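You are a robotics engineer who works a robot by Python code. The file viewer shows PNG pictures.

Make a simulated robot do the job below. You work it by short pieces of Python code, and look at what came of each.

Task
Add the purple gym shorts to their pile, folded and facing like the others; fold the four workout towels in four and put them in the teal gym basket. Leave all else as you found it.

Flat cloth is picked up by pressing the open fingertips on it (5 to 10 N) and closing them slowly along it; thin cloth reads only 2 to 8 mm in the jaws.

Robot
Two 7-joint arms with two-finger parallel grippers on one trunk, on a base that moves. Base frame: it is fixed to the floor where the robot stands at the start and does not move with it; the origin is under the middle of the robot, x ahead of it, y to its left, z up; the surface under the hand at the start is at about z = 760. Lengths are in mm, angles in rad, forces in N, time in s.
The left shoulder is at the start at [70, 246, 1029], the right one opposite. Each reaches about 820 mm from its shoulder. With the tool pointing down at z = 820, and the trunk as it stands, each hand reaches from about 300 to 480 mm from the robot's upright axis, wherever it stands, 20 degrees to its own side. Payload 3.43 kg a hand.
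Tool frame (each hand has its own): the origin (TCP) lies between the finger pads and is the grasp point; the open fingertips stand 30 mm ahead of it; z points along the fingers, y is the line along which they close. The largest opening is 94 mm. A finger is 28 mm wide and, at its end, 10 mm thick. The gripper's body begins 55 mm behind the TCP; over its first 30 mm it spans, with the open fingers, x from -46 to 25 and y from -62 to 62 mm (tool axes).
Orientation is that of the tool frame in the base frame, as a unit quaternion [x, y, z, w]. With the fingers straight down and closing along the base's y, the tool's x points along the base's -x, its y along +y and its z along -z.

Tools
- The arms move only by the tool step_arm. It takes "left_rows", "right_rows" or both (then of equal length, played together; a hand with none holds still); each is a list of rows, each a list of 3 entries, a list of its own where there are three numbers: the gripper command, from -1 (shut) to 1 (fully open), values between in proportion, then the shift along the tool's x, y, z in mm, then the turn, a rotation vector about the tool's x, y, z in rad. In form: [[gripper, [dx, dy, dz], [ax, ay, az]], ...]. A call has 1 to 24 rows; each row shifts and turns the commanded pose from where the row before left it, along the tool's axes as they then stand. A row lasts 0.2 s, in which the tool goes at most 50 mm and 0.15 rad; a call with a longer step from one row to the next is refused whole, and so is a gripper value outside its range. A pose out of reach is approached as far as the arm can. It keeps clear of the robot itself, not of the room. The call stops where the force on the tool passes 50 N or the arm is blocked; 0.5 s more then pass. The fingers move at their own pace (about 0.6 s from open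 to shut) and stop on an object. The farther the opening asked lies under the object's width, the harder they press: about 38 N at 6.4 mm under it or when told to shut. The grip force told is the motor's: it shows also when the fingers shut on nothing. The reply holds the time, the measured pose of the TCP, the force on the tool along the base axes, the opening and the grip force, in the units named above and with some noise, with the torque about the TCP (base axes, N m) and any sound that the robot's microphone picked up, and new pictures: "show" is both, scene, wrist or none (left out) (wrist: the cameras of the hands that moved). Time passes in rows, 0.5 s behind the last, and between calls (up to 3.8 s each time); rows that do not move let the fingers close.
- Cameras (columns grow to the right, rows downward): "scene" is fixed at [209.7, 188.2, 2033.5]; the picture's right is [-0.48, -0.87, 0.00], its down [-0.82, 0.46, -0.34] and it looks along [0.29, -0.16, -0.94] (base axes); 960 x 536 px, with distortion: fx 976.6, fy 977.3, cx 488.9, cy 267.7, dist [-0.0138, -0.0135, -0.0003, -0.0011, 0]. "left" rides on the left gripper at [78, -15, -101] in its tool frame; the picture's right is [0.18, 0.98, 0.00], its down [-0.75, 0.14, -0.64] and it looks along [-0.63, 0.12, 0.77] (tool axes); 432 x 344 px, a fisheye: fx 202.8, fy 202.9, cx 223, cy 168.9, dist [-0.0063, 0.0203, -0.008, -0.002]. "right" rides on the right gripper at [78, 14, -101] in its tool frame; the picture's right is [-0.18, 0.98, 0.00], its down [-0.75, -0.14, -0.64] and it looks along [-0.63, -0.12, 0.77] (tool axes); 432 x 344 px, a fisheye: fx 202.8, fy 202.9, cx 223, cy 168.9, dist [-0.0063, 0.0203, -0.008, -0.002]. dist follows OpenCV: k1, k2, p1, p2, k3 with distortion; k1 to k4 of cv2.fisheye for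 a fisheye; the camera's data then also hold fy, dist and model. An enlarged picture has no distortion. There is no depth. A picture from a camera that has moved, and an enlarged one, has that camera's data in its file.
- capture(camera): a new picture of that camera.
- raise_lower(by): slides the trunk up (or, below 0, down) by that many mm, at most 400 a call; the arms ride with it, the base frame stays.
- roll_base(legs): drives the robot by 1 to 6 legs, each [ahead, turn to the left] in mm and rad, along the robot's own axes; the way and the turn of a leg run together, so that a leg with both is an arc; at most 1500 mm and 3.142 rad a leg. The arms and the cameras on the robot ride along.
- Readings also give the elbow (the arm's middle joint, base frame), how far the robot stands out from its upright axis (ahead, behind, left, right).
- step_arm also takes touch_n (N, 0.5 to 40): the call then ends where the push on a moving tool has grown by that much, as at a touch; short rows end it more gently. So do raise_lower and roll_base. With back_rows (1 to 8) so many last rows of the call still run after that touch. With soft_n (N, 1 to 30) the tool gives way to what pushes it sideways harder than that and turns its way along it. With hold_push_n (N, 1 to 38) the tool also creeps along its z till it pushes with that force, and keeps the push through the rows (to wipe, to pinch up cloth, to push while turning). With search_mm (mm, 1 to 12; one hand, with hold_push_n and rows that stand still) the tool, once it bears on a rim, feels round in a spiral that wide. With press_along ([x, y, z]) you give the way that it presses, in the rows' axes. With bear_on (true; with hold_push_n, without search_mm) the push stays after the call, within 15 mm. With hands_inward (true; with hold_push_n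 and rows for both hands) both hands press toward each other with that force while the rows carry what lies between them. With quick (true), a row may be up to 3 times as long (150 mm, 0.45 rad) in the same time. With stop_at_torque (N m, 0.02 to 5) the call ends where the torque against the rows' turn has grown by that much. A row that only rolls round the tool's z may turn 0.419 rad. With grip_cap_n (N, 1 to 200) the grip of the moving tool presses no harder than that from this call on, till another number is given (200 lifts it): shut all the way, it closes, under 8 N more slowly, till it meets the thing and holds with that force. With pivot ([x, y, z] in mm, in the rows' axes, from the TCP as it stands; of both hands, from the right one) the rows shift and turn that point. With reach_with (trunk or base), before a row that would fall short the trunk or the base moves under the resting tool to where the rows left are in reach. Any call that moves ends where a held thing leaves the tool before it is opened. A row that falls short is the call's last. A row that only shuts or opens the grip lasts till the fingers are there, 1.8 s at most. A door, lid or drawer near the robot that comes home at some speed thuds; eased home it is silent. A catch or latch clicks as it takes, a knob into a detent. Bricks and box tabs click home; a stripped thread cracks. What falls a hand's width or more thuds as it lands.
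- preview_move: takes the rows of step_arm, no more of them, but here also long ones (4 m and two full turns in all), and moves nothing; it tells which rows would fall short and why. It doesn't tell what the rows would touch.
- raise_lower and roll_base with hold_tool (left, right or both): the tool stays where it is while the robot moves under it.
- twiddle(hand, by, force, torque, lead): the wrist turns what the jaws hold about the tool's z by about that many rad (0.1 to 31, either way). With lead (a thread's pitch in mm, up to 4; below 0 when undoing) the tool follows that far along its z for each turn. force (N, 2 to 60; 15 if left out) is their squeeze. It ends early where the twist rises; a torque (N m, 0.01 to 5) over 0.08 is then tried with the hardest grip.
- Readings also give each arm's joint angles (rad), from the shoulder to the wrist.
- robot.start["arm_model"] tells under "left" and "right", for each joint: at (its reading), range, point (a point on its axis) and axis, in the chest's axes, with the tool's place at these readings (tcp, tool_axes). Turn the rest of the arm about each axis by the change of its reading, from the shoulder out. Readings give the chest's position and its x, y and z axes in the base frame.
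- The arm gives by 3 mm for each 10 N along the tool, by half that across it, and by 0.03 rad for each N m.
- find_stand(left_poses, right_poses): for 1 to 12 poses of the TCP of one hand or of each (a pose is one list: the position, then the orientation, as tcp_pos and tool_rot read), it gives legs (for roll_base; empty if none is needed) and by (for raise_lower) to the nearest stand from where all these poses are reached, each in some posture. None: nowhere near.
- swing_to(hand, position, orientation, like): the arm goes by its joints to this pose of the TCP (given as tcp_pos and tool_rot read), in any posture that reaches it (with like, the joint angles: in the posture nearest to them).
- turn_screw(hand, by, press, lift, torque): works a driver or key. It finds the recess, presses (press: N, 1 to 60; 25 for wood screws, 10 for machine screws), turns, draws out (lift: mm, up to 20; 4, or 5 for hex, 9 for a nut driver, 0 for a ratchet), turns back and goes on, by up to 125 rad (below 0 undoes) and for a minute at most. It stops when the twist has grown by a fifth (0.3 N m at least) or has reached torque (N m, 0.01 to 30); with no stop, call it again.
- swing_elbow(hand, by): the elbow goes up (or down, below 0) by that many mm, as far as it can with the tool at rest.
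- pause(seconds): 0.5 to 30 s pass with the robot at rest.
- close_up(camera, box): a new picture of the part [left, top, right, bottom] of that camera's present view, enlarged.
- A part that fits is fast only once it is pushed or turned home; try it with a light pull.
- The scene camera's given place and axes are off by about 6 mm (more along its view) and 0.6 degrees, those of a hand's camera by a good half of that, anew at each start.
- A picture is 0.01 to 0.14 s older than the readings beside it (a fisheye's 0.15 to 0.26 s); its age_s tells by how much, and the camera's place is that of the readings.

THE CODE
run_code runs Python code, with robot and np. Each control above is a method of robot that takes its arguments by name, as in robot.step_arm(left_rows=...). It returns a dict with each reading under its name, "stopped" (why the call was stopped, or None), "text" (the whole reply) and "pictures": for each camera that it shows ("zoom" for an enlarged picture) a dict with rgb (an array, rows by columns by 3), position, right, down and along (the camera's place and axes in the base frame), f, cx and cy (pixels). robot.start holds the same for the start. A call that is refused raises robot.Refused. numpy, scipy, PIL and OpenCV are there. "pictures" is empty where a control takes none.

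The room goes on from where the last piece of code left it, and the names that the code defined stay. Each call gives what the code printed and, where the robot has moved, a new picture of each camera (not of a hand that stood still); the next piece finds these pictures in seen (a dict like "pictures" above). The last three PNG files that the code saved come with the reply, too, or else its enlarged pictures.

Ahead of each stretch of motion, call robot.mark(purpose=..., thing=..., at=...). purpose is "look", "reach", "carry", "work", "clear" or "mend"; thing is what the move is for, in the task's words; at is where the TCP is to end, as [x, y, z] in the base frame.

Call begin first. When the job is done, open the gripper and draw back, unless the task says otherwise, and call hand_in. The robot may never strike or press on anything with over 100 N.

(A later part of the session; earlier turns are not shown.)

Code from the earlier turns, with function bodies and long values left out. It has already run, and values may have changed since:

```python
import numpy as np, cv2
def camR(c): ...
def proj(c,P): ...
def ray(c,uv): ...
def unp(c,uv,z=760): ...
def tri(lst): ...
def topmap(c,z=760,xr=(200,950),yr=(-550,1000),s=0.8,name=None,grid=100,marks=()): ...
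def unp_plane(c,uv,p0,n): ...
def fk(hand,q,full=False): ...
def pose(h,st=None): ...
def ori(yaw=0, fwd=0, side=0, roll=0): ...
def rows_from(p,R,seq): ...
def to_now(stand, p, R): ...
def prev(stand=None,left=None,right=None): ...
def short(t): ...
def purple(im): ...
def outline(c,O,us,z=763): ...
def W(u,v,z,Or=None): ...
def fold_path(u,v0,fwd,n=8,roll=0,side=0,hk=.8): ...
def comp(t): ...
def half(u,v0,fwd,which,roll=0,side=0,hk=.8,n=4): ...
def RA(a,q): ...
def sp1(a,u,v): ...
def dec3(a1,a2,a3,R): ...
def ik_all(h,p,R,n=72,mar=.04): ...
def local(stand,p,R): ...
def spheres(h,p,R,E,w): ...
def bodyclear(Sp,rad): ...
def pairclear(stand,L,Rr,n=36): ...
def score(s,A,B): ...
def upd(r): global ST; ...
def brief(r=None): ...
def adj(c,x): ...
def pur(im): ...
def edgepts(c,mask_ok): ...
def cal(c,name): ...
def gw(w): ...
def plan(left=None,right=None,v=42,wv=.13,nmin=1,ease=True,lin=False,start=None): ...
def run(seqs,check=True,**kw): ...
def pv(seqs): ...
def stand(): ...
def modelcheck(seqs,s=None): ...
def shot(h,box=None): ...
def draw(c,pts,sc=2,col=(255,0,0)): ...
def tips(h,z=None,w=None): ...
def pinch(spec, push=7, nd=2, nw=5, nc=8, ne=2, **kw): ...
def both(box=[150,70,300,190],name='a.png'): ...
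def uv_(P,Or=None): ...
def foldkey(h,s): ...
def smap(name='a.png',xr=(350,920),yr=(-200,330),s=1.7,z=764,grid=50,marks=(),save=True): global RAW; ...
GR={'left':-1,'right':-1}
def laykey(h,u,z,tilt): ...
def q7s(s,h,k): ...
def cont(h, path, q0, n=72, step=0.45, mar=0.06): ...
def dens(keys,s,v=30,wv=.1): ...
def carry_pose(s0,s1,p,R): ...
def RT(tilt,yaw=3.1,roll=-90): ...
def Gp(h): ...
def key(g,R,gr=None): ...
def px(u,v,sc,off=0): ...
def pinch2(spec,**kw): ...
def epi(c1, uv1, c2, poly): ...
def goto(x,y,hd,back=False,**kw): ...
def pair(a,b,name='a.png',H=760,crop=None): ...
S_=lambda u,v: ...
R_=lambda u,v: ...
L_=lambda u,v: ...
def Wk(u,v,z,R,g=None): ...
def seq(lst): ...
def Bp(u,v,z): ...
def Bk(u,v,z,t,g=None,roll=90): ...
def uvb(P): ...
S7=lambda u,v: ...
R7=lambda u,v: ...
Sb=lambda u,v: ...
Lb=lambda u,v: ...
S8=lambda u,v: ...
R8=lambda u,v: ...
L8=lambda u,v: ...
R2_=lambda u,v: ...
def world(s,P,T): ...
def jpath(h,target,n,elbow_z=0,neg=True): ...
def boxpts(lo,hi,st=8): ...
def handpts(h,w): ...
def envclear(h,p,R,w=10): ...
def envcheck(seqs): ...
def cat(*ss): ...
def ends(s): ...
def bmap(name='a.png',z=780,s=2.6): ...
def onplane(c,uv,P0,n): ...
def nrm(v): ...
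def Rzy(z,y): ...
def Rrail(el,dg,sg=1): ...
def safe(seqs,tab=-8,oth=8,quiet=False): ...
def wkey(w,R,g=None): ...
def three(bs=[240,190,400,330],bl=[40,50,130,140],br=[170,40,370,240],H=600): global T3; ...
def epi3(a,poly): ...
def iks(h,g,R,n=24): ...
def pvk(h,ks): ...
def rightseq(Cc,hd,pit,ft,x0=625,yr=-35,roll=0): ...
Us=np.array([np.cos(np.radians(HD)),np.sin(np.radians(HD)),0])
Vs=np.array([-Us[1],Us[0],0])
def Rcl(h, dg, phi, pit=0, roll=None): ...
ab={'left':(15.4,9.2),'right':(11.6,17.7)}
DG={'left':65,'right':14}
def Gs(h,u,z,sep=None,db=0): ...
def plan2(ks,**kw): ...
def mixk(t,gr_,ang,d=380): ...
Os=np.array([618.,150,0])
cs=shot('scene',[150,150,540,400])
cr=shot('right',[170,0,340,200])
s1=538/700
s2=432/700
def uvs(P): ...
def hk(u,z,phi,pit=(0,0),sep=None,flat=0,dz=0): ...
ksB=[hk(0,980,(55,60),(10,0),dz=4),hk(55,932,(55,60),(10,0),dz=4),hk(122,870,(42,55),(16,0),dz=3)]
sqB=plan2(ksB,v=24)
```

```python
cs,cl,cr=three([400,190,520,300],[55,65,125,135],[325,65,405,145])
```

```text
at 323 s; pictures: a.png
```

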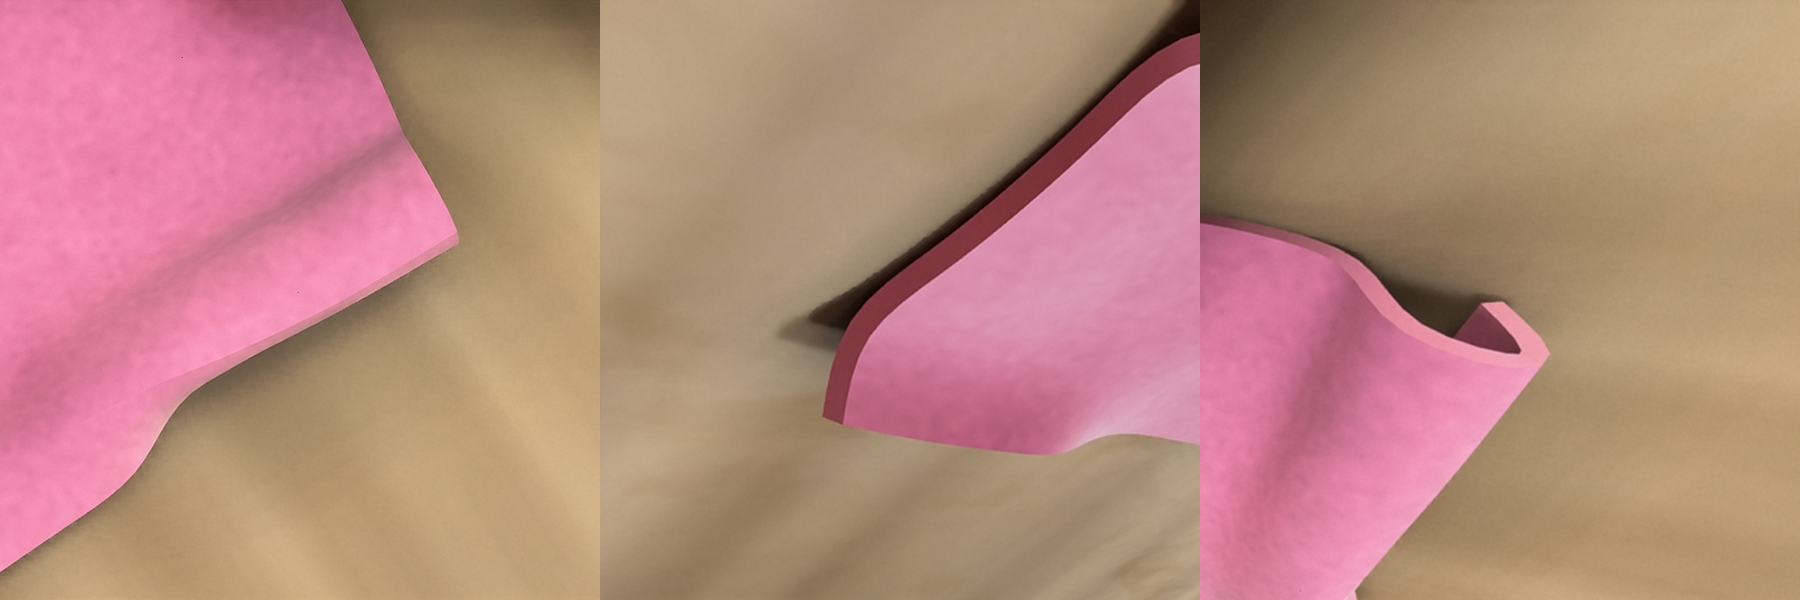

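```python
sqB=plan2([hk(152,905,(42,55),(16,0),dz=3)],v=15)
if safe(sqB):
    robot.mark(purpose='mend',thing='pink workout towel',at=[float(x) for x in sqB['right'][-1][0]])
    print(run(sqB)); brief()
    cs,cl,cr=three([390,180,510,290],[45,55,135,145],[295,45,395,145])
    smap('b.png',(520,840),(-130,440),2.2,762)
```

```text
5 rows every row is in reach {'left': {'table': 92, 'basket': 506, 'post': 40, 'rail': 164, 'pile': 42}, 'right': {'table': 109, 'basket': 69, 'post': 87, 'rail': 199, 'pile': 556}} [149, 157, 168, 172, 171]
rows 5 err {'left': 0.7, 'right': 1.0} stop None ["left joints allow a turn about the tool's z of: [1.047, -5.411]", "right joints allow a turn about the tool's z of: [3.316, -2.618]", 'stops so far: 1, the hardest at 53 N']
True
t=324.5 stop=None base=[141.9, 82.8, 0.088] chest z=1091.3
 left: p=[750.8, 377.6, 927.0] F=[0.5, -2.5, -0.9] w=2.5 gf=37.4 q=[1.635, 0.817, 1.204, 1.04, 0.168, -1.405, -2.068] el=[389.0, 544.0, 1095.0]
 right: p=[766.6, -41.4, 922.0] F=[-1.1, 1.8, 0.3] w=3.1 gf=37.6 q=[1.206, 0.894, 1.96, 1.81, -1.698, -1.342, -0.34] el=[447.0, -348.0, 1030.0]
at 325 s; pictures: scene, right, left, a.png, b.png
```

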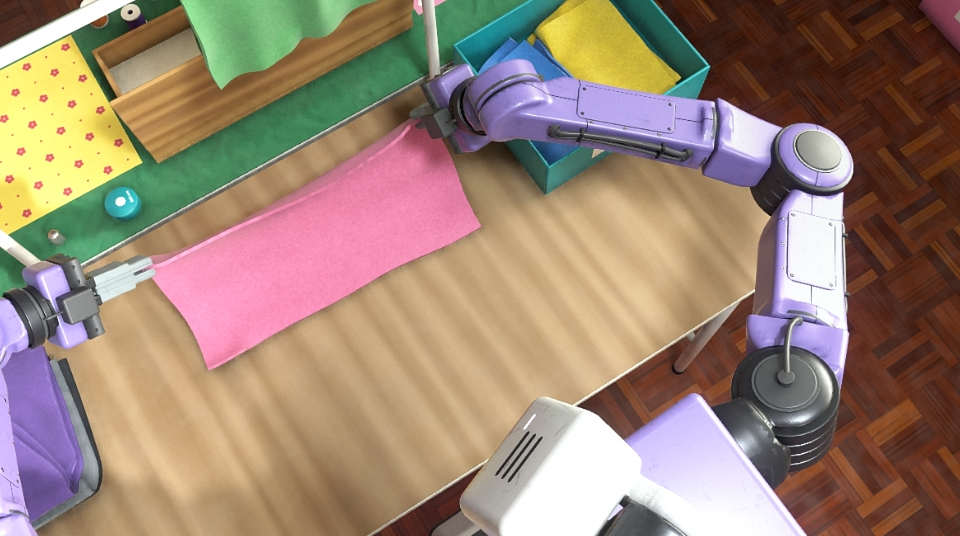

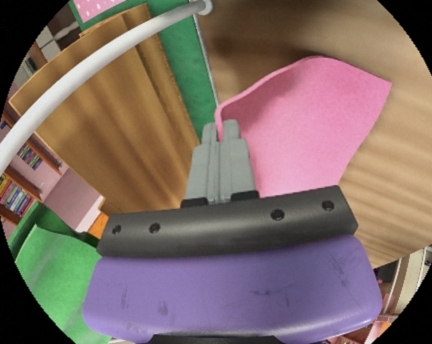

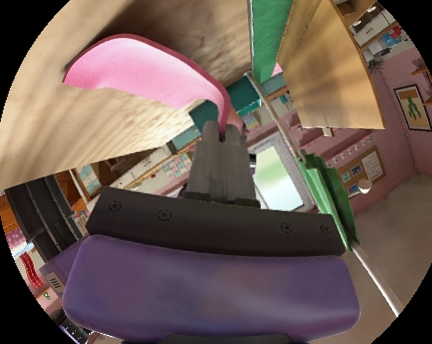

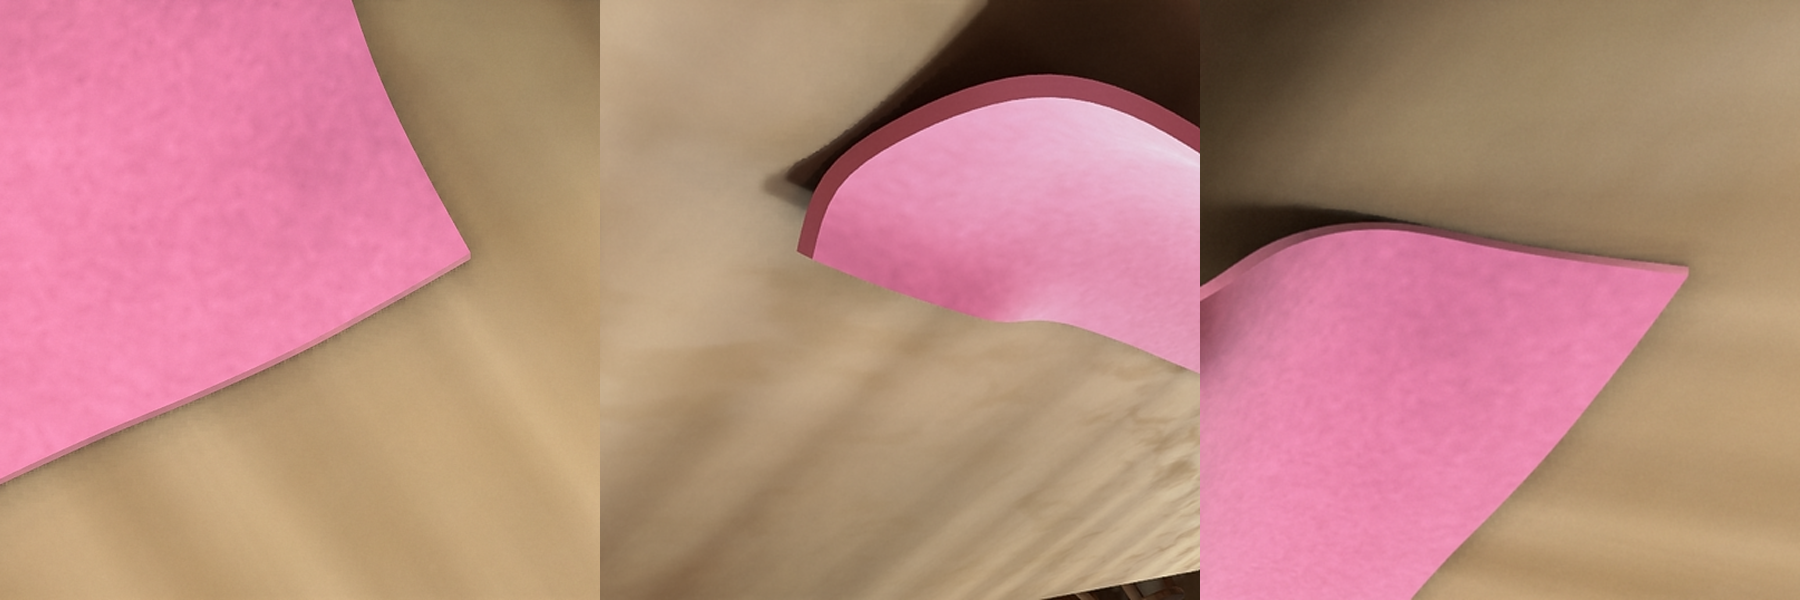

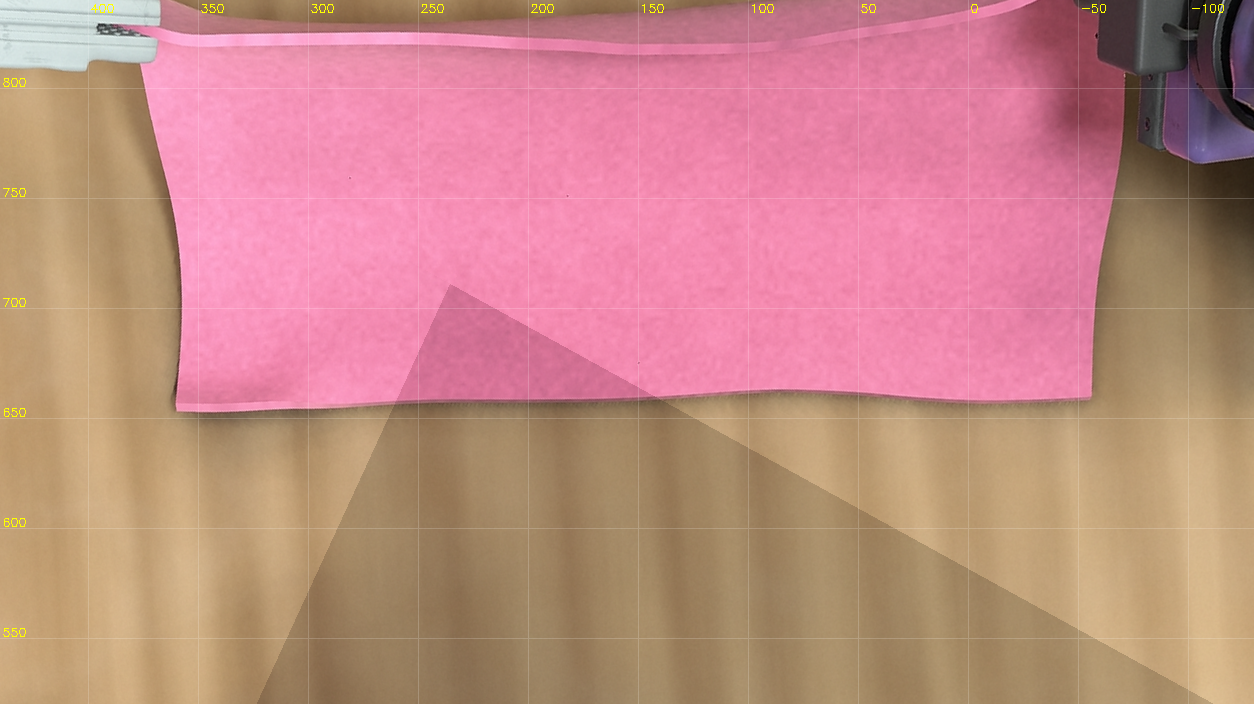

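```python
HD=1.8; Us=np.array([np.cos(np.radians(HD)),np.sin(np.radians(HD)),0]); Vs=np.array([-Us[1],Us[0],0]); Os=np.array([652.,151,0])
print(uvs(Gp('left')),uvs(Gp('right')))
ksB=[hk(120,872,(38,55),(19,0),dz=2),hk(78,855,(22,50),(28,0),flat=.5),hk(38,825,(10,44),(34,0),flat=1),hk(15,784,(2,40),(38,0),flat=1)]
sqB=plan2(ksB,v=22)
if safe(sqB):
    robot.mark(purpose='work',thing='pink workout towel',at=[float(x) for x in sqB['right'][-1][0]])
    print(run(sqB)); brief()
    smap('a.png',(540,860),(-130,440),2.2,768)
```

```text
[[110.5 197.4 912.8]] [[ 124.9 -188.   898.2]]
11 rows every row is in reach {'left': {'table': 22, 'basket': 495, 'post': 20, 'rail': 166, 'pile': 33}, 'right': {'table': 20, 'basket': 36, 'post': 88, 'rail': 205, 'pile': 546}} [168, 158, 150, 149, 147, 140, 131, 119, 105, 92, 84]
rows 11 err {'left': 0.3, 'right': 0.7} stop None ["left joints allow a turn about the tool's z of: [0.349, -6.283]", "right joints allow a turn about the tool's z of: [3.316, -4.014]", 'stops so far: 1, the hardest at 53 N']
True
t=327.7 stop=None base=[141.9, 82.8, 0.088] chest z=1091.5
 left: p=[646.6, 363.7, 802.6] F=[1.1, -2.1, -0.3] w=2.5 gf=37.8 q=[1.538, 1.171, 1.131, 1.695, -0.44, -0.7, -2.759] el=[302.0, 600.0, 1074.0]
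 right: p=[654.8, -51.6, 802.5] F=[-0.3, 2.0, 0.1] w=3.1 gf=37.9 q=[0.78, 1.129, 1.84, 2.222, -2.644, -1.059, 0.106] el=[369.0, -396.0, 991.0]
at 328 s; pictures: scene, right, left, a.png
```

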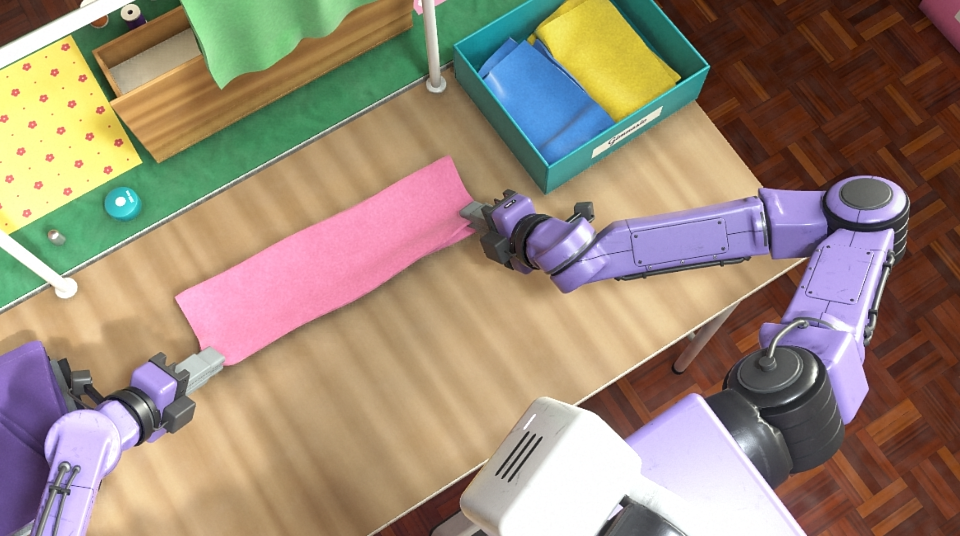

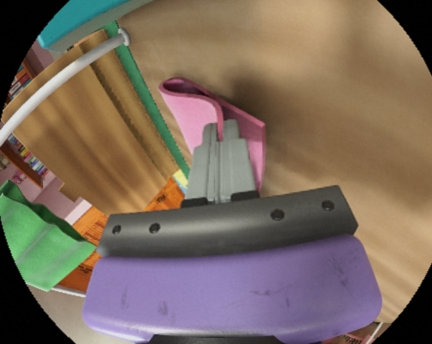

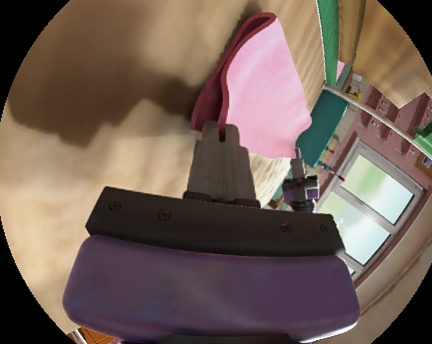

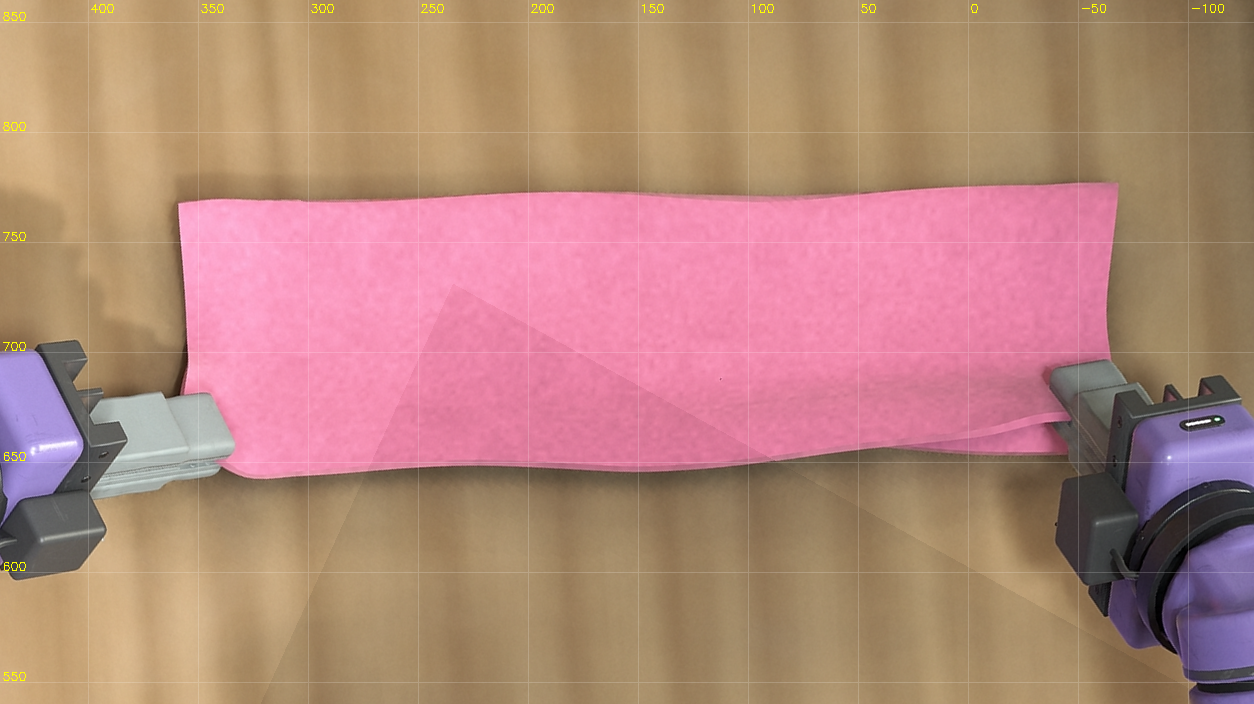

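```python
gl,gr=Gp('left')+6*Us,Gp('right')+3*Us; Rl,Rr=pose('left')[1],pose('right')[1]
zl,zr=Rl.apply([0,0,1]),Rr.apply([0,0,1]); print(zl,zr)
pc=np.array([722.,145.,0]); Rp=ori(1.5)
a={'left':seq([(gl,Rl,-1),(gl,Rl,13),(gl,Rl,13),(gl-10*zl+[0,0,-2],Rl,13),(gl-28*zl+[0,0,-4],Rl,13)]),
   'right':seq([(gr,Rr,-1),(gr,Rr,13),(gr,Rr,13),(gr-10*zr+[0,0,-2],Rr,13),(gr-28*zr+[0,0,-4],Rr,13)])}
G0=dict(GR); GR.update(left=gw(13),right=gw(13))
b=plan(left=[key([645,385,835],RT(60,-50,-90)),key([660,400,875],RT(75,-35,-95)),key([680,405,910],RT(92,-20,-110))],
       right=[key([640,-45,850],RT(38,22,70),gw(25)),key([690,70,865],RT(18,15,30),gw(55)),key([pc[0],pc[1],805],Rp,gw(70))],v=38,start=ends(a))
GR.update(G0)
sq1=cat(a,b); print(safe(sq1))
Cg=np.array([857.7,178,1035.]); Rg=Rrail(48,-25,-1); zg=Rg.apply([0,0,1])
for mid in (RT(112,-20,-180),RT(112,-20,0)):
    ks=[sq1['left'][i] for i in (4,7,10,len(sq1['left'])-1)]+[key([760,290,965],mid),key(Cg-45*zg,Rg),key(Cg+17*zg,Rg)]
    print(pvk('left',ks))
```

```text
[ 0.33357329 -0.70090905 -0.63044061] [ 0.73065097  0.26808631 -0.62791632]
22 rows L[13,16,17,18,19] joint 3, 7 3.0 {'left': {'table': 17, 'basket': 491, 'post': 129, 'rail': 296, 'pile': 29}, 'right': {'table': 15, 'basket': 40, 'post': 200, 'rail': 153, 'pile': 328}} [85, 85, 85, 89, 98, 102, 107, 108, 109, 108, 107, 104, 101, 97, 94, 91, 87, 82, 78, 72, 68, 65]
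False
L[4,5,6,7] joint 7 45.0
L[4,5,6] joint 7 45.0
at 328 s; pictures: scene
```

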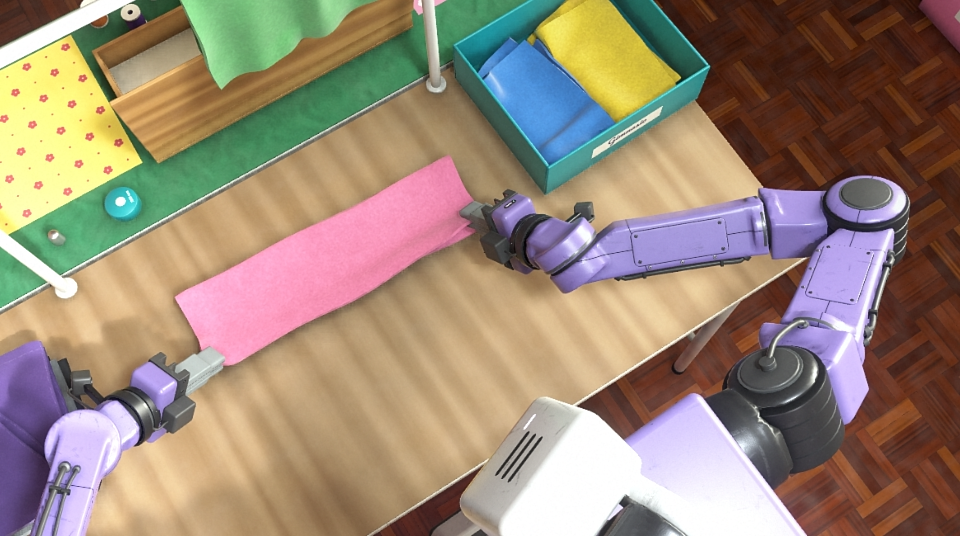

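```python
iks('left',Cg+17*zg,Rg,12)
for r3,r2 in ((-20,-60),(0,-45),(20,-40)):
    GR.update(left=gw(13),right=gw(13))
    b=plan(left=[key([645,385,840],RT(58,-55,-78)),key([660,400,890],RT(68,-45,r2)),key([680,400,935],RT(82,-35,r3))],
       right=[key([640,-45,850],RT(38,22,70),gw(25)),key([690,70,865],RT(18,15,30),gw(55)),key([pc[0],pc[1],805],Rp,gw(70))],v=38,start=ends(a))
    GR.update(G0); s_=cat(a,b); print(safe(s_))
    ks=[s_['left'][i] for i in (4,7,10,13,len(s_['left'])-1)]+[key([760,290,975],RT(108,-28,50)),key(Cg-40*zg,Rg),key(Cg+17*zg,Rg)]
    for route in (0,180):
        k2=[key([750,200,1085],RT(122,-15,90+(-30 if route==0 else 30))),key([665,180,1200],RT(102,-10,90+(-75 if route==0 else 75))),key([630,170,1350],RT(85,0,90+(-125 if route==0 else 125))),key([630,160,1490],RT(70,10,-90)),key([690,218,1340],RT(45,28,-90))]
        print(r3,route,pvk('left',ks+k2))
```

```text
left [ 869.  173. 1046.] dist 572
   [ 1.79 -0.33 -0.03  1.04 -2.57 -1.92 -1.37] [ 471.  266. 1123.]
   [ 0.8   0.12  2.38  1.04  0.89 -0.81 -2.09] [411. 369. 906.]
   [ 1.04  0.27  1.89  1.04  1.56 -1.04 -2.21] [436. 406. 955.]
   [ 1.33  0.29  1.36  1.04  2.13 -1.34 -2.13] [ 459.  412. 1017.]
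   [ 1.58  0.16  0.86  1.04  2.67 -1.62 -1.92] [ 476.  384. 1075.]
   [ 1.74 -0.06  0.4   1.04 -1.09  1.83  0.34] [ 480.  331. 1114.]
   [ 1.79 -0.33 -0.03  1.04 -0.67  1.92  0.53] [ 471.  266. 1123.]
   [ 0.8   0.12  2.38  1.04 -2.67  0.81  0.63] [411. 369. 906.]
   [ 1.04  0.27  1.89  1.04 -2.14  1.04  0.38] [436. 406. 955.]
   [ 1.33  0.29  1.36  1.04 -1.76  1.34  0.26] [ 459.  412. 1017.]
   [ 1.58  0.16  0.86  1.04 -1.43  1.62  0.26] [ 476.  384. 1075.]
23 rows every row is in reach {'left': {'table': 17, 'basket': 491, 'post': 129, 'rail': 296, 'pile': 28}, 'right': {'table': 15, 'basket': 40, 'post': 200, 'rail': 153, 'pile': 328}} [85, 85, 85, 89, 98, 103, 110, 118, 122, 126, 128, 130, 131, 132, 134, 135, 133, 128, 120, 113, 105, 98, 94]
True
-20 0 L[10,11,12,13] joint 5, 7 103.0
-20 180 L[10,11,12,13] joint 5 66.0
23 rows every row is in reach {'left': {'table': 17, 'basket': 491, 'post': 129, 'rail': 296, 'pile': 22}, 'right': {'table': 15, 'basket': 40, 'post': 200, 'rail': 153, 'pile': 328}} [85, 85, 85, 89, 98, 103, 111, 118, 122, 125, 128, 129, 131, 132, 135, 134, 133, 126, 118, 111, 104, 98, 94]
True
0 0 L[10,11,12,13] joint 5, 7 103.0
0 180 L[10,11,12,13] joint 5 66.0
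25 rows every row is in reach {'left': {'table': 17, 'basket': 491, 'post': 129, 'rail': 296, 'pile': 21}, 'right': {'table': 15, 'basket': 40, 'post': 200, 'rail': 150, 'pile': 328}} [85, 85, 85, 89, 98, 103, 111, 118, 122, 125, 128, 130, 131, 133, 135, 135, 134, 129, 123, 117, 112, 106, 101, 96, 94]
True
20 0 L[10,11,12,13] joint 5, 7 103.0
20 180 L[10,11,12,13] joint 5 66.0
at 328 s; pictures: scene
```

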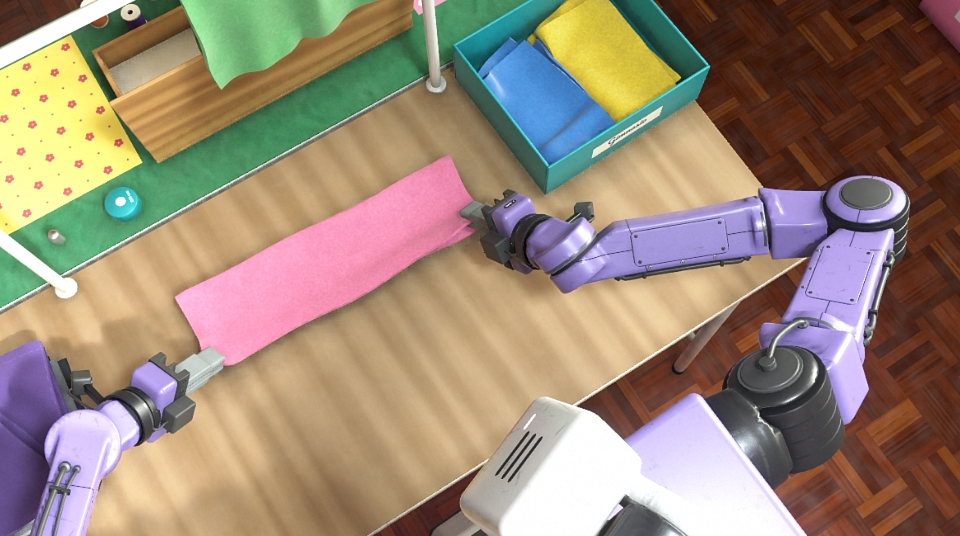

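```python
GR.update(left=gw(13),right=gw(13))
b=plan(left=[key([645,385,840],RT(58,-55,-78)),key([660,400,890],RT(68,-45,-60)),key([680,400,935],RT(82,-35,-20))],
       right=[key([640,-45,850],RT(38,22,70),gw(25)),key([690,70,865],RT(18,15,30),gw(55)),key([pc[0],pc[1],805],Rp,gw(70))],v=38,start=ends(a))
GR.update(G0); sq1=cat(a,b)
ks=[sq1['left'][i] for i in (4,7,10,13,len(sq1['left'])-1)]+[key([760,290,975],RT(108,-28,50)),key(Cg-40*zg,Rg),key(Cg+17*zg,Rg)]
for yw in (-45,-65):
  for route in (-1,1):
    for fr in ((.1,.3,.6,.9),(0,.1,.3,.7),(.25,.55,.85,1)):
        rl=[90+route*180*f for f in fr]
        k2=[key([760,190,1085],RT(120,(yw-22)/2,rl[0])),key([680,170,1200],RT(98,yw,rl[1])),key([640,160,1350],RT(75,yw,rl[2])),key([630,160,1490],RT(60,yw/2,rl[3])),key([660,190,1420],RT(50,0,-90)),key([690,218,1340],RT(45,28,-90))]
        print(yw,route,fr,pvk('left',ks+k2))
```

```text
-45 -1 (0.1, 0.3, 0.6, 0.9) L[11,12,13,14] joint 7 47.0
-45 -1 (0, 0.1, 0.3, 0.7) L[12,13,14] joint 7 89.0
-45 -1 (0.25, 0.55, 0.85, 1) every row is in reach
-45 1 (0.1, 0.3, 0.6, 0.9) every row is in reach
-45 1 (0, 0.1, 0.3, 0.7) every row is in reach
-45 1 (0.25, 0.55, 0.85, 1) every row is in reach
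-65 -1 (0.1, 0.3, 0.6, 0.9) every row is in reach
-65 -1 (0, 0.1, 0.3, 0.7) every row is in reach
-65 -1 (0.25, 0.55, 0.85, 1) every row is in reach
-65 1 (0.1, 0.3, 0.6, 0.9) L[12,13,14] joint 1, 7 123.0
-65 1 (0, 0.1, 0.3, 0.7) L[12,13,14] joint 1, 7 78.0
-65 1 (0.25, 0.55, 0.85, 1) L[11,12,13,14] joint 1, 7 28.0
at 328 s; pictures: scene
```

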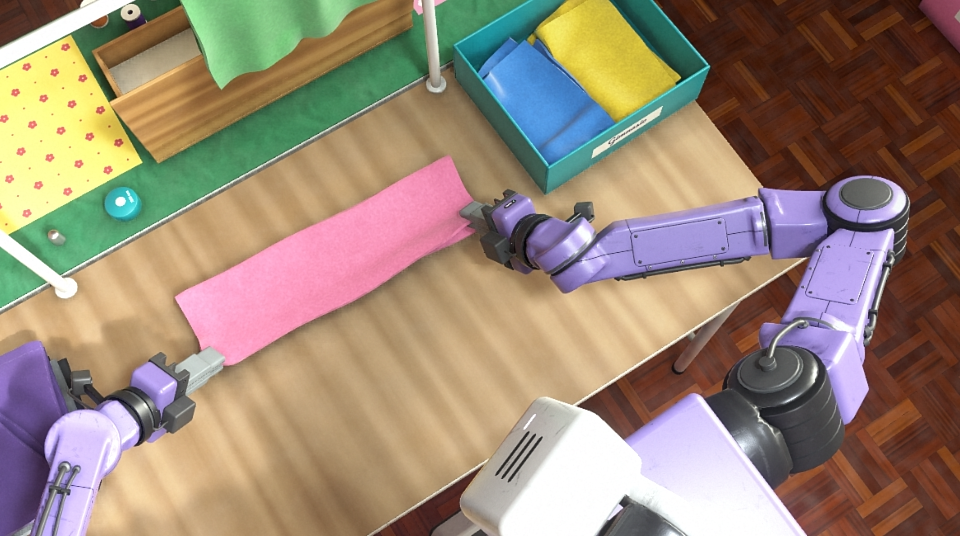

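```python
if safe(sq1):
    robot.mark(purpose='reach',thing='pink workout towel',at=[float(x) for x in sq1['right'][-1][0]])
    print(run(sq1)); brief()
    smap('a.png',(540,860),(-130,440),2.2,768)
```

```text
23 rows every row is in reach {'left': {'table': 17, 'basket': 491, 'post': 129, 'rail': 296, 'pile': 28}, 'right': {'table': 15, 'basket': 40, 'post': 200, 'rail': 153, 'pile': 328}} [85, 85, 85, 89, 98, 103, 110, 118, 122, 126, 128, 130, 131, 132, 134, 135, 133, 128, 120, 113, 105, 98, 94]
rows 23 err {'left': 1.4, 'right': 1.0} stop None ["left joints allow a turn about the tool's z of: [0.349, -5.934]", "right joints allow a turn about the tool's z of: [1.396, -4.538]", 'stops so far: 1, the hardest at 53 N']
True
t=333.2 stop=None base=[141.9, 82.8, 0.088] chest z=1092.3
 left: p=[655.2, 418.0, 938.2] F=[1.6, -4.4, -0.5] w=12.6 gf=0.1 q=[1.557, 1.532, 1.208, 2.004, 0.677, -0.323, -2.642] el=[201.0, 623.0, 1081.0]
 right: p=[722.6, 144.3, 835.3] F=[0.3, -0.1, 0.4] w=68.9 gf=0.1 q=[1.295, 0.056, 1.829, 0.998, -1.292, -1.977, 1.616] el=[515.0, -120.0, 1020.0]
at 333 s; pictures: scene, right, left, a.png
```

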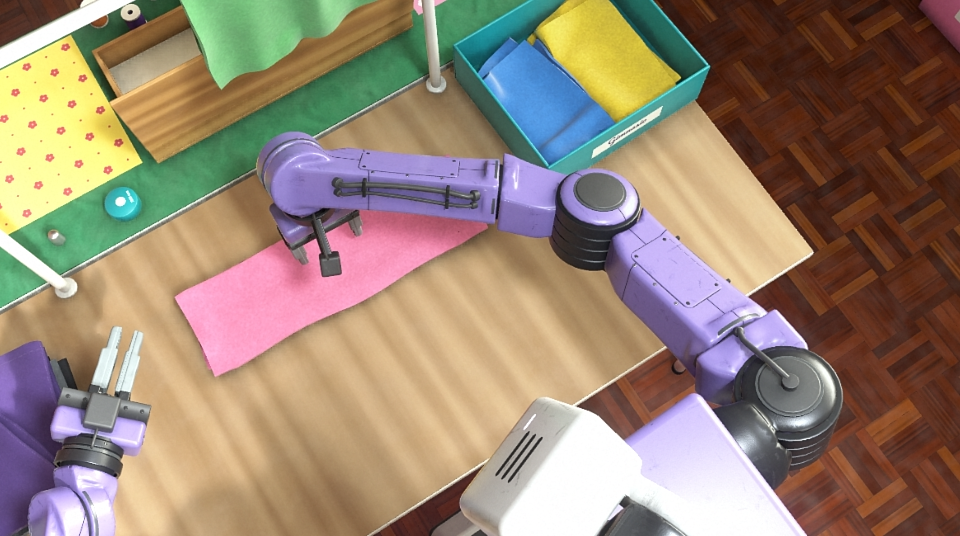

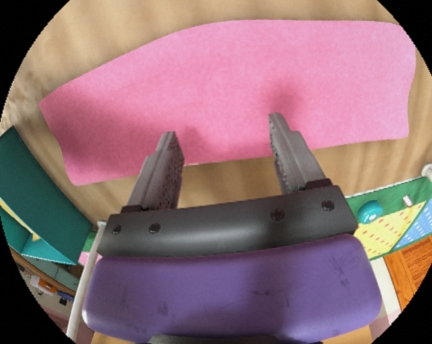

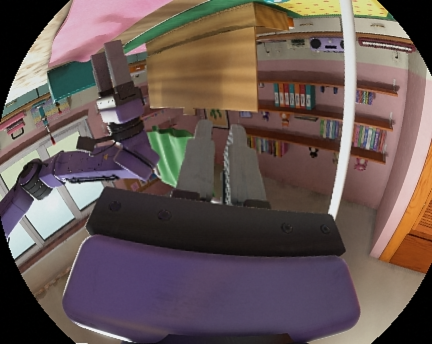

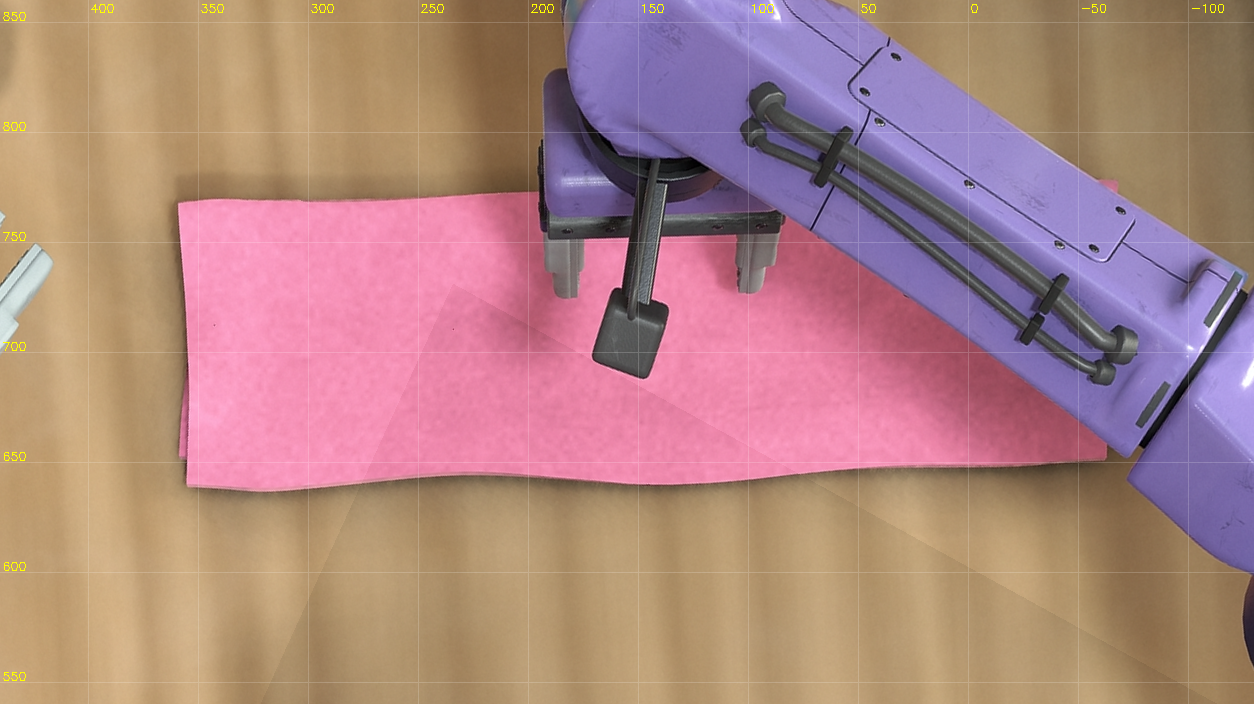

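```python
robot.mark(purpose='reach',thing='pink workout towel',at=[714,147,797])
pinch2({'right':([714,147,799],Rp,[0,0,0])},push=8); brief()
```

```text
rows 17 err {'right': 1.2} stop None ["right joints allow a turn about the tool's z of: [1.396, -4.538]", 'stops so far: 1, the hardest at 53 N']
t=338.2 stop=None base=[141.9, 82.8, 0.088] chest z=1092.3
 left: p=[654.9, 417.9, 939.4] F=[1.1, -4.2, -0.5] w=12.6 gf=0.0 q=[1.559, 1.532, 1.21, 2.004, 0.67, -0.323, -2.637] el=[201.0, 623.0, 1081.0]
 right: p=[713.7, 147.5, 797.9] F=[0.9, 0.6, 7.8] w=9.5 gf=37.8 q=[1.257, 0.056, 1.765, 0.99, -1.33, -1.868, 1.573] el=[511.0, -119.0, 1008.0]
at 338 s; pictures: scene, right
```

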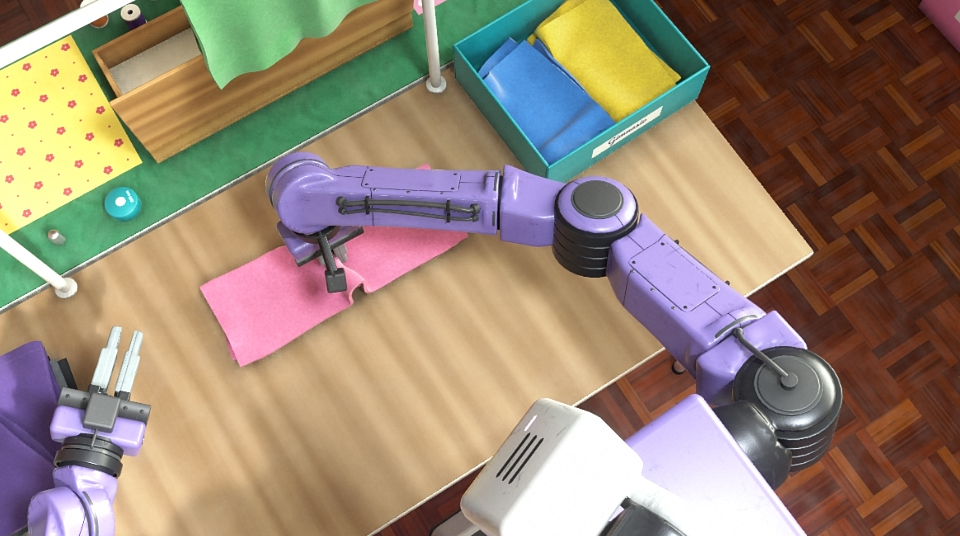

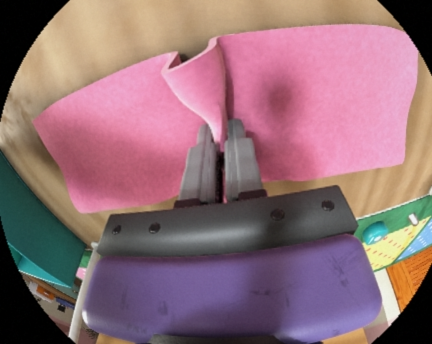

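```python
vg=-192
sq=plan(right=[key([714,147,800],Rp),key([710,143,930],Rp),key([700,100,1015],RT(3,105,-90)),key([705,-70,1062],RT(0,152,-90)),Bk(120,vg+20,1068,28),Bk(230,vg,1068,50),Bk(300,vg,1062,66)],v=42)
if safe(sq):
    robot.mark(purpose='carry',thing='pink workout towel',at=[float(x) for x in sq['right'][-1][0]])
    print(run(sq)); brief()
```

```text
28 rows every row is in reach {'right': {'table': 43, 'basket': 191, 'post': 106, 'rail': 37, 'pile': 322}} [94, 96, 98, 99, 99, 103, 109, 115, 120, 126, 129, 129, 129, 129, 129, 129, 129, 129, 129, 129, 129, 129, 129, 129, 129, 129, 129, 129]
rows 14 err {'right': 3.5} stop None ["right joints allow a turn about the tool's z of: [3.491, -4.189]", 'stops so far: 1, the hardest at 53 N']
rows 14 err {'right': 5.1} stop None ["right joints allow a turn about the tool's z of: [4.363, -1.571]", 'stops so far: 1, the hardest at 53 N']
True
t=345.2 stop=None base=[141.9, 82.8, 0.088] chest z=1092.1
 left: p=[655.6, 417.4, 938.5] F=[1.9, -4.3, -0.2] w=12.6 gf=0.0 q=[1.559, 1.532, 1.208, 2.004, 0.675, -0.321, -2.642] el=[201.0, 623.0, 1081.0]
 right: p=[951.9, -322.8, 1069.8] F=[-1.5, 0.9, -0.1] w=8.6 gf=35.6 q=[1.403, 0.906, 2.08, 0.995, -1.686, -0.794, -1.344] el=[453.0, -351.0, 1073.0]
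at 345 s; pictures: scene, right
```

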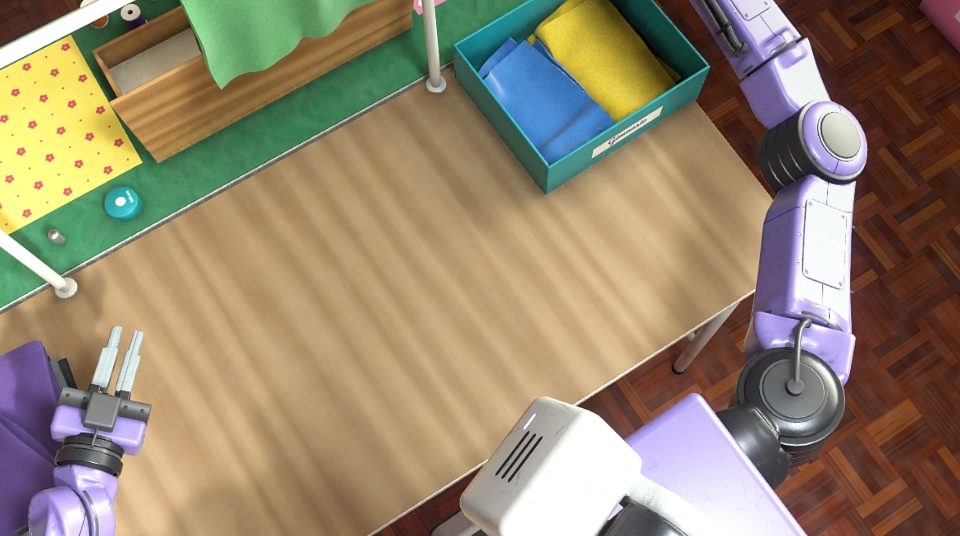

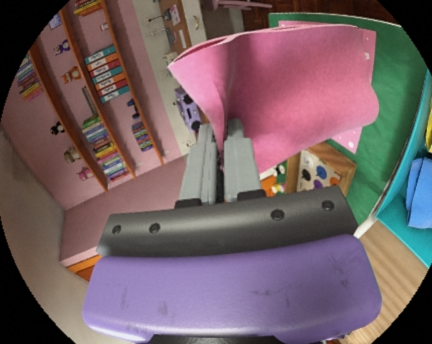

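```python
cr=shot('right',[150,0,420,200]); cl=shot('left',[10,60,130,180]); print(pair(cl,cr,H=800))
```

```text
800
at 349 s; pictures: a.png
```

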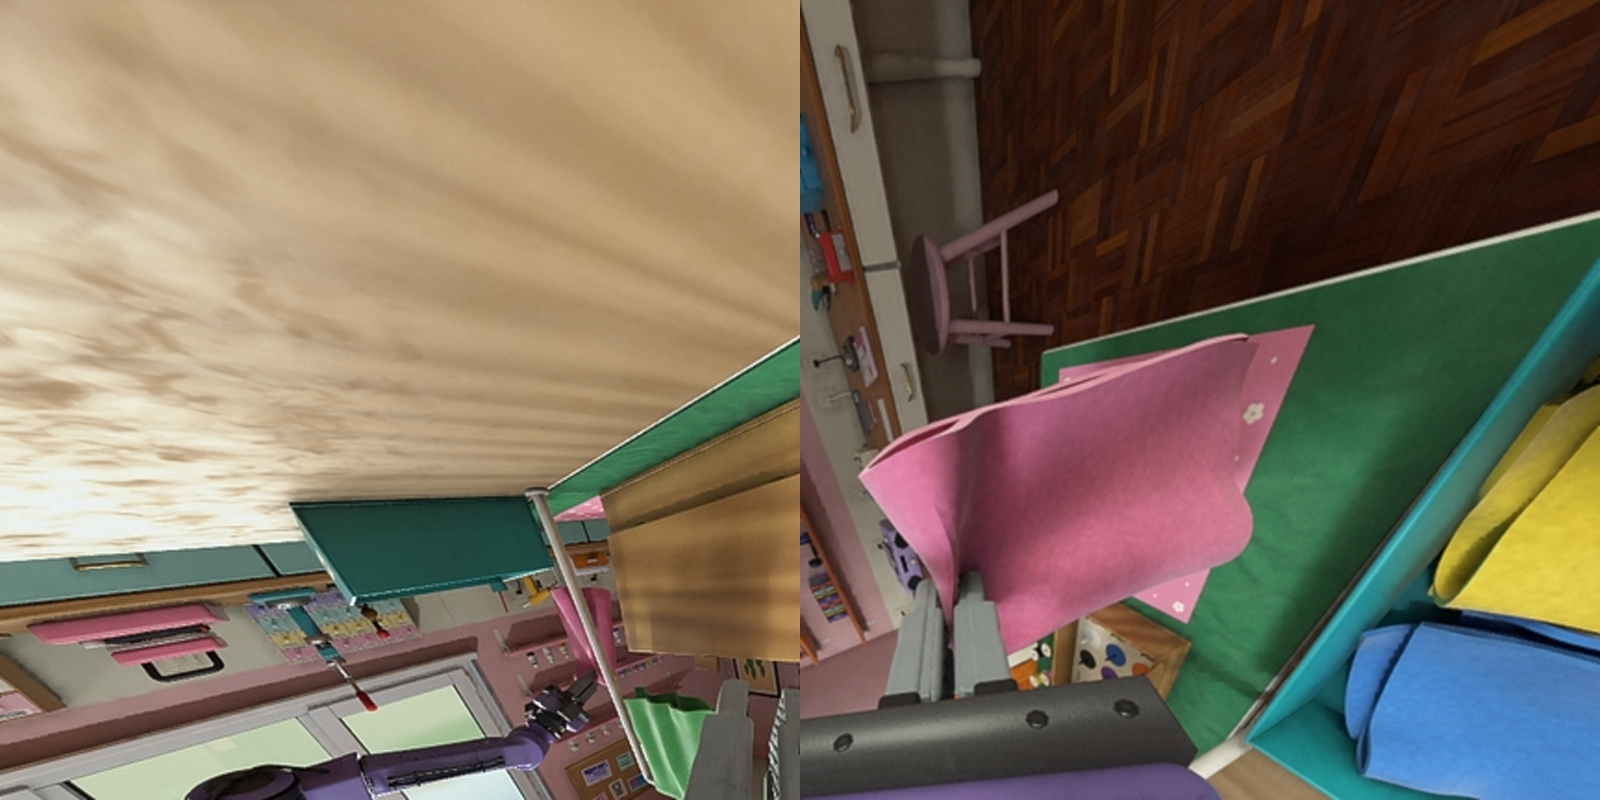

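```python
cs=shot('scene',[500,0,700,112]); cr=shot('right',[350,60,432,200]); print(pair(cs,cr,H=700))
```

```text
1249
at 349 s; pictures: a.png
```

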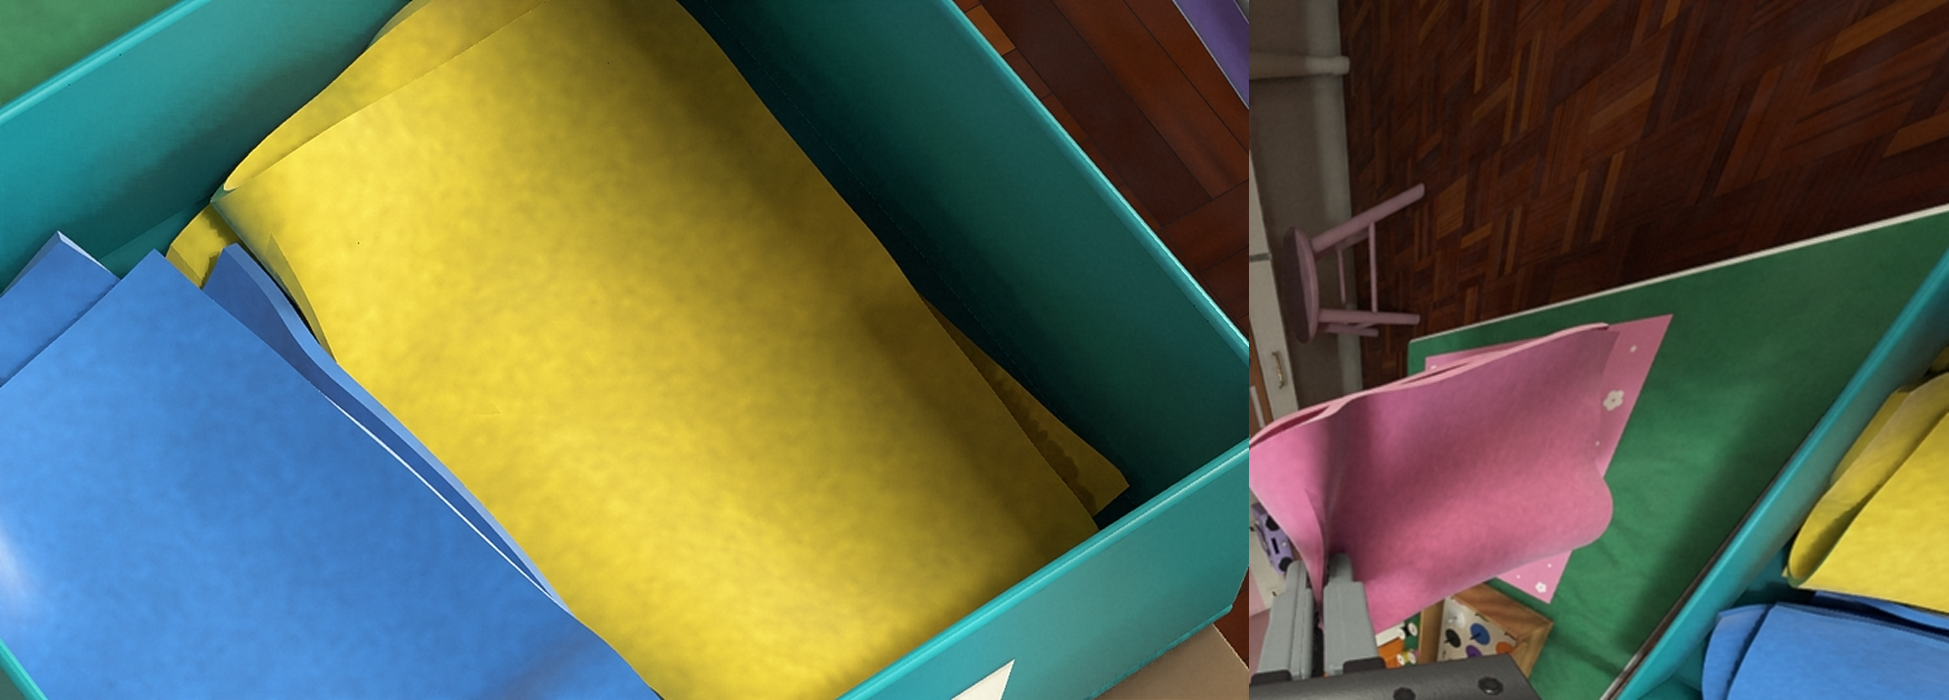

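```python
sq=plan(right=[Bk(295,vg-1,1015,63),Bk(240,vg-2,978,50),Bk(160,vg-2,938,32),Bk(95,vg-2,905,16),Bk(52,vg-1,886,7)],v=26,wv=.10)
if safe(sq):
    robot.mark(purpose='carry',thing='pink workout towel',at=[float(x) for x in Bk(41,vg,820,3)[0]])
    print(run(sq)); brief()
    cs=shot('scene',[470,0,750,190]); c=shot('right',[60,0,330,215]); print(pair(cs,c,H=650),cs['rgb'].shape,c['rgb'].shape)
```

```text
13 rows every row is in reach {'right': {'table': 144, 'basket': 61, 'post': 156, 'rail': 63, 'pile': 833}} [128, 128, 128, 128, 128, 128, 128, 128, 128, 128, 128, 128, 128]
rows 13 err {'right': 3.4} stop None ["right joints allow a turn about the tool's z of: [3.84, -2.269]", 'stops so far: 1, the hardest at 53 N']
True
t=352.6 stop=None base=[141.9, 82.8, 0.088] chest z=1091.8
 left: p=[655.4, 417.3, 938.7] F=[1.7, -3.5, -0.4] w=12.6 gf=0.0 q=[1.56, 1.532, 1.208, 2.005, 0.672, -0.321, -2.641] el=[201.0, 623.0, 1081.0]
 right: p=[726.5, -340.9, 914.5] F=[0.0, 0.5, 0.7] w=8.5 gf=35.0 q=[1.363, 1.262, 1.861, 1.48, -1.082, -1.845, -0.78] el=[374.0, -414.0, 1076.0]
1160 (538, 960, 3) (432, 432, 3)
at 353 s; pictures: scene, right, a.png
```

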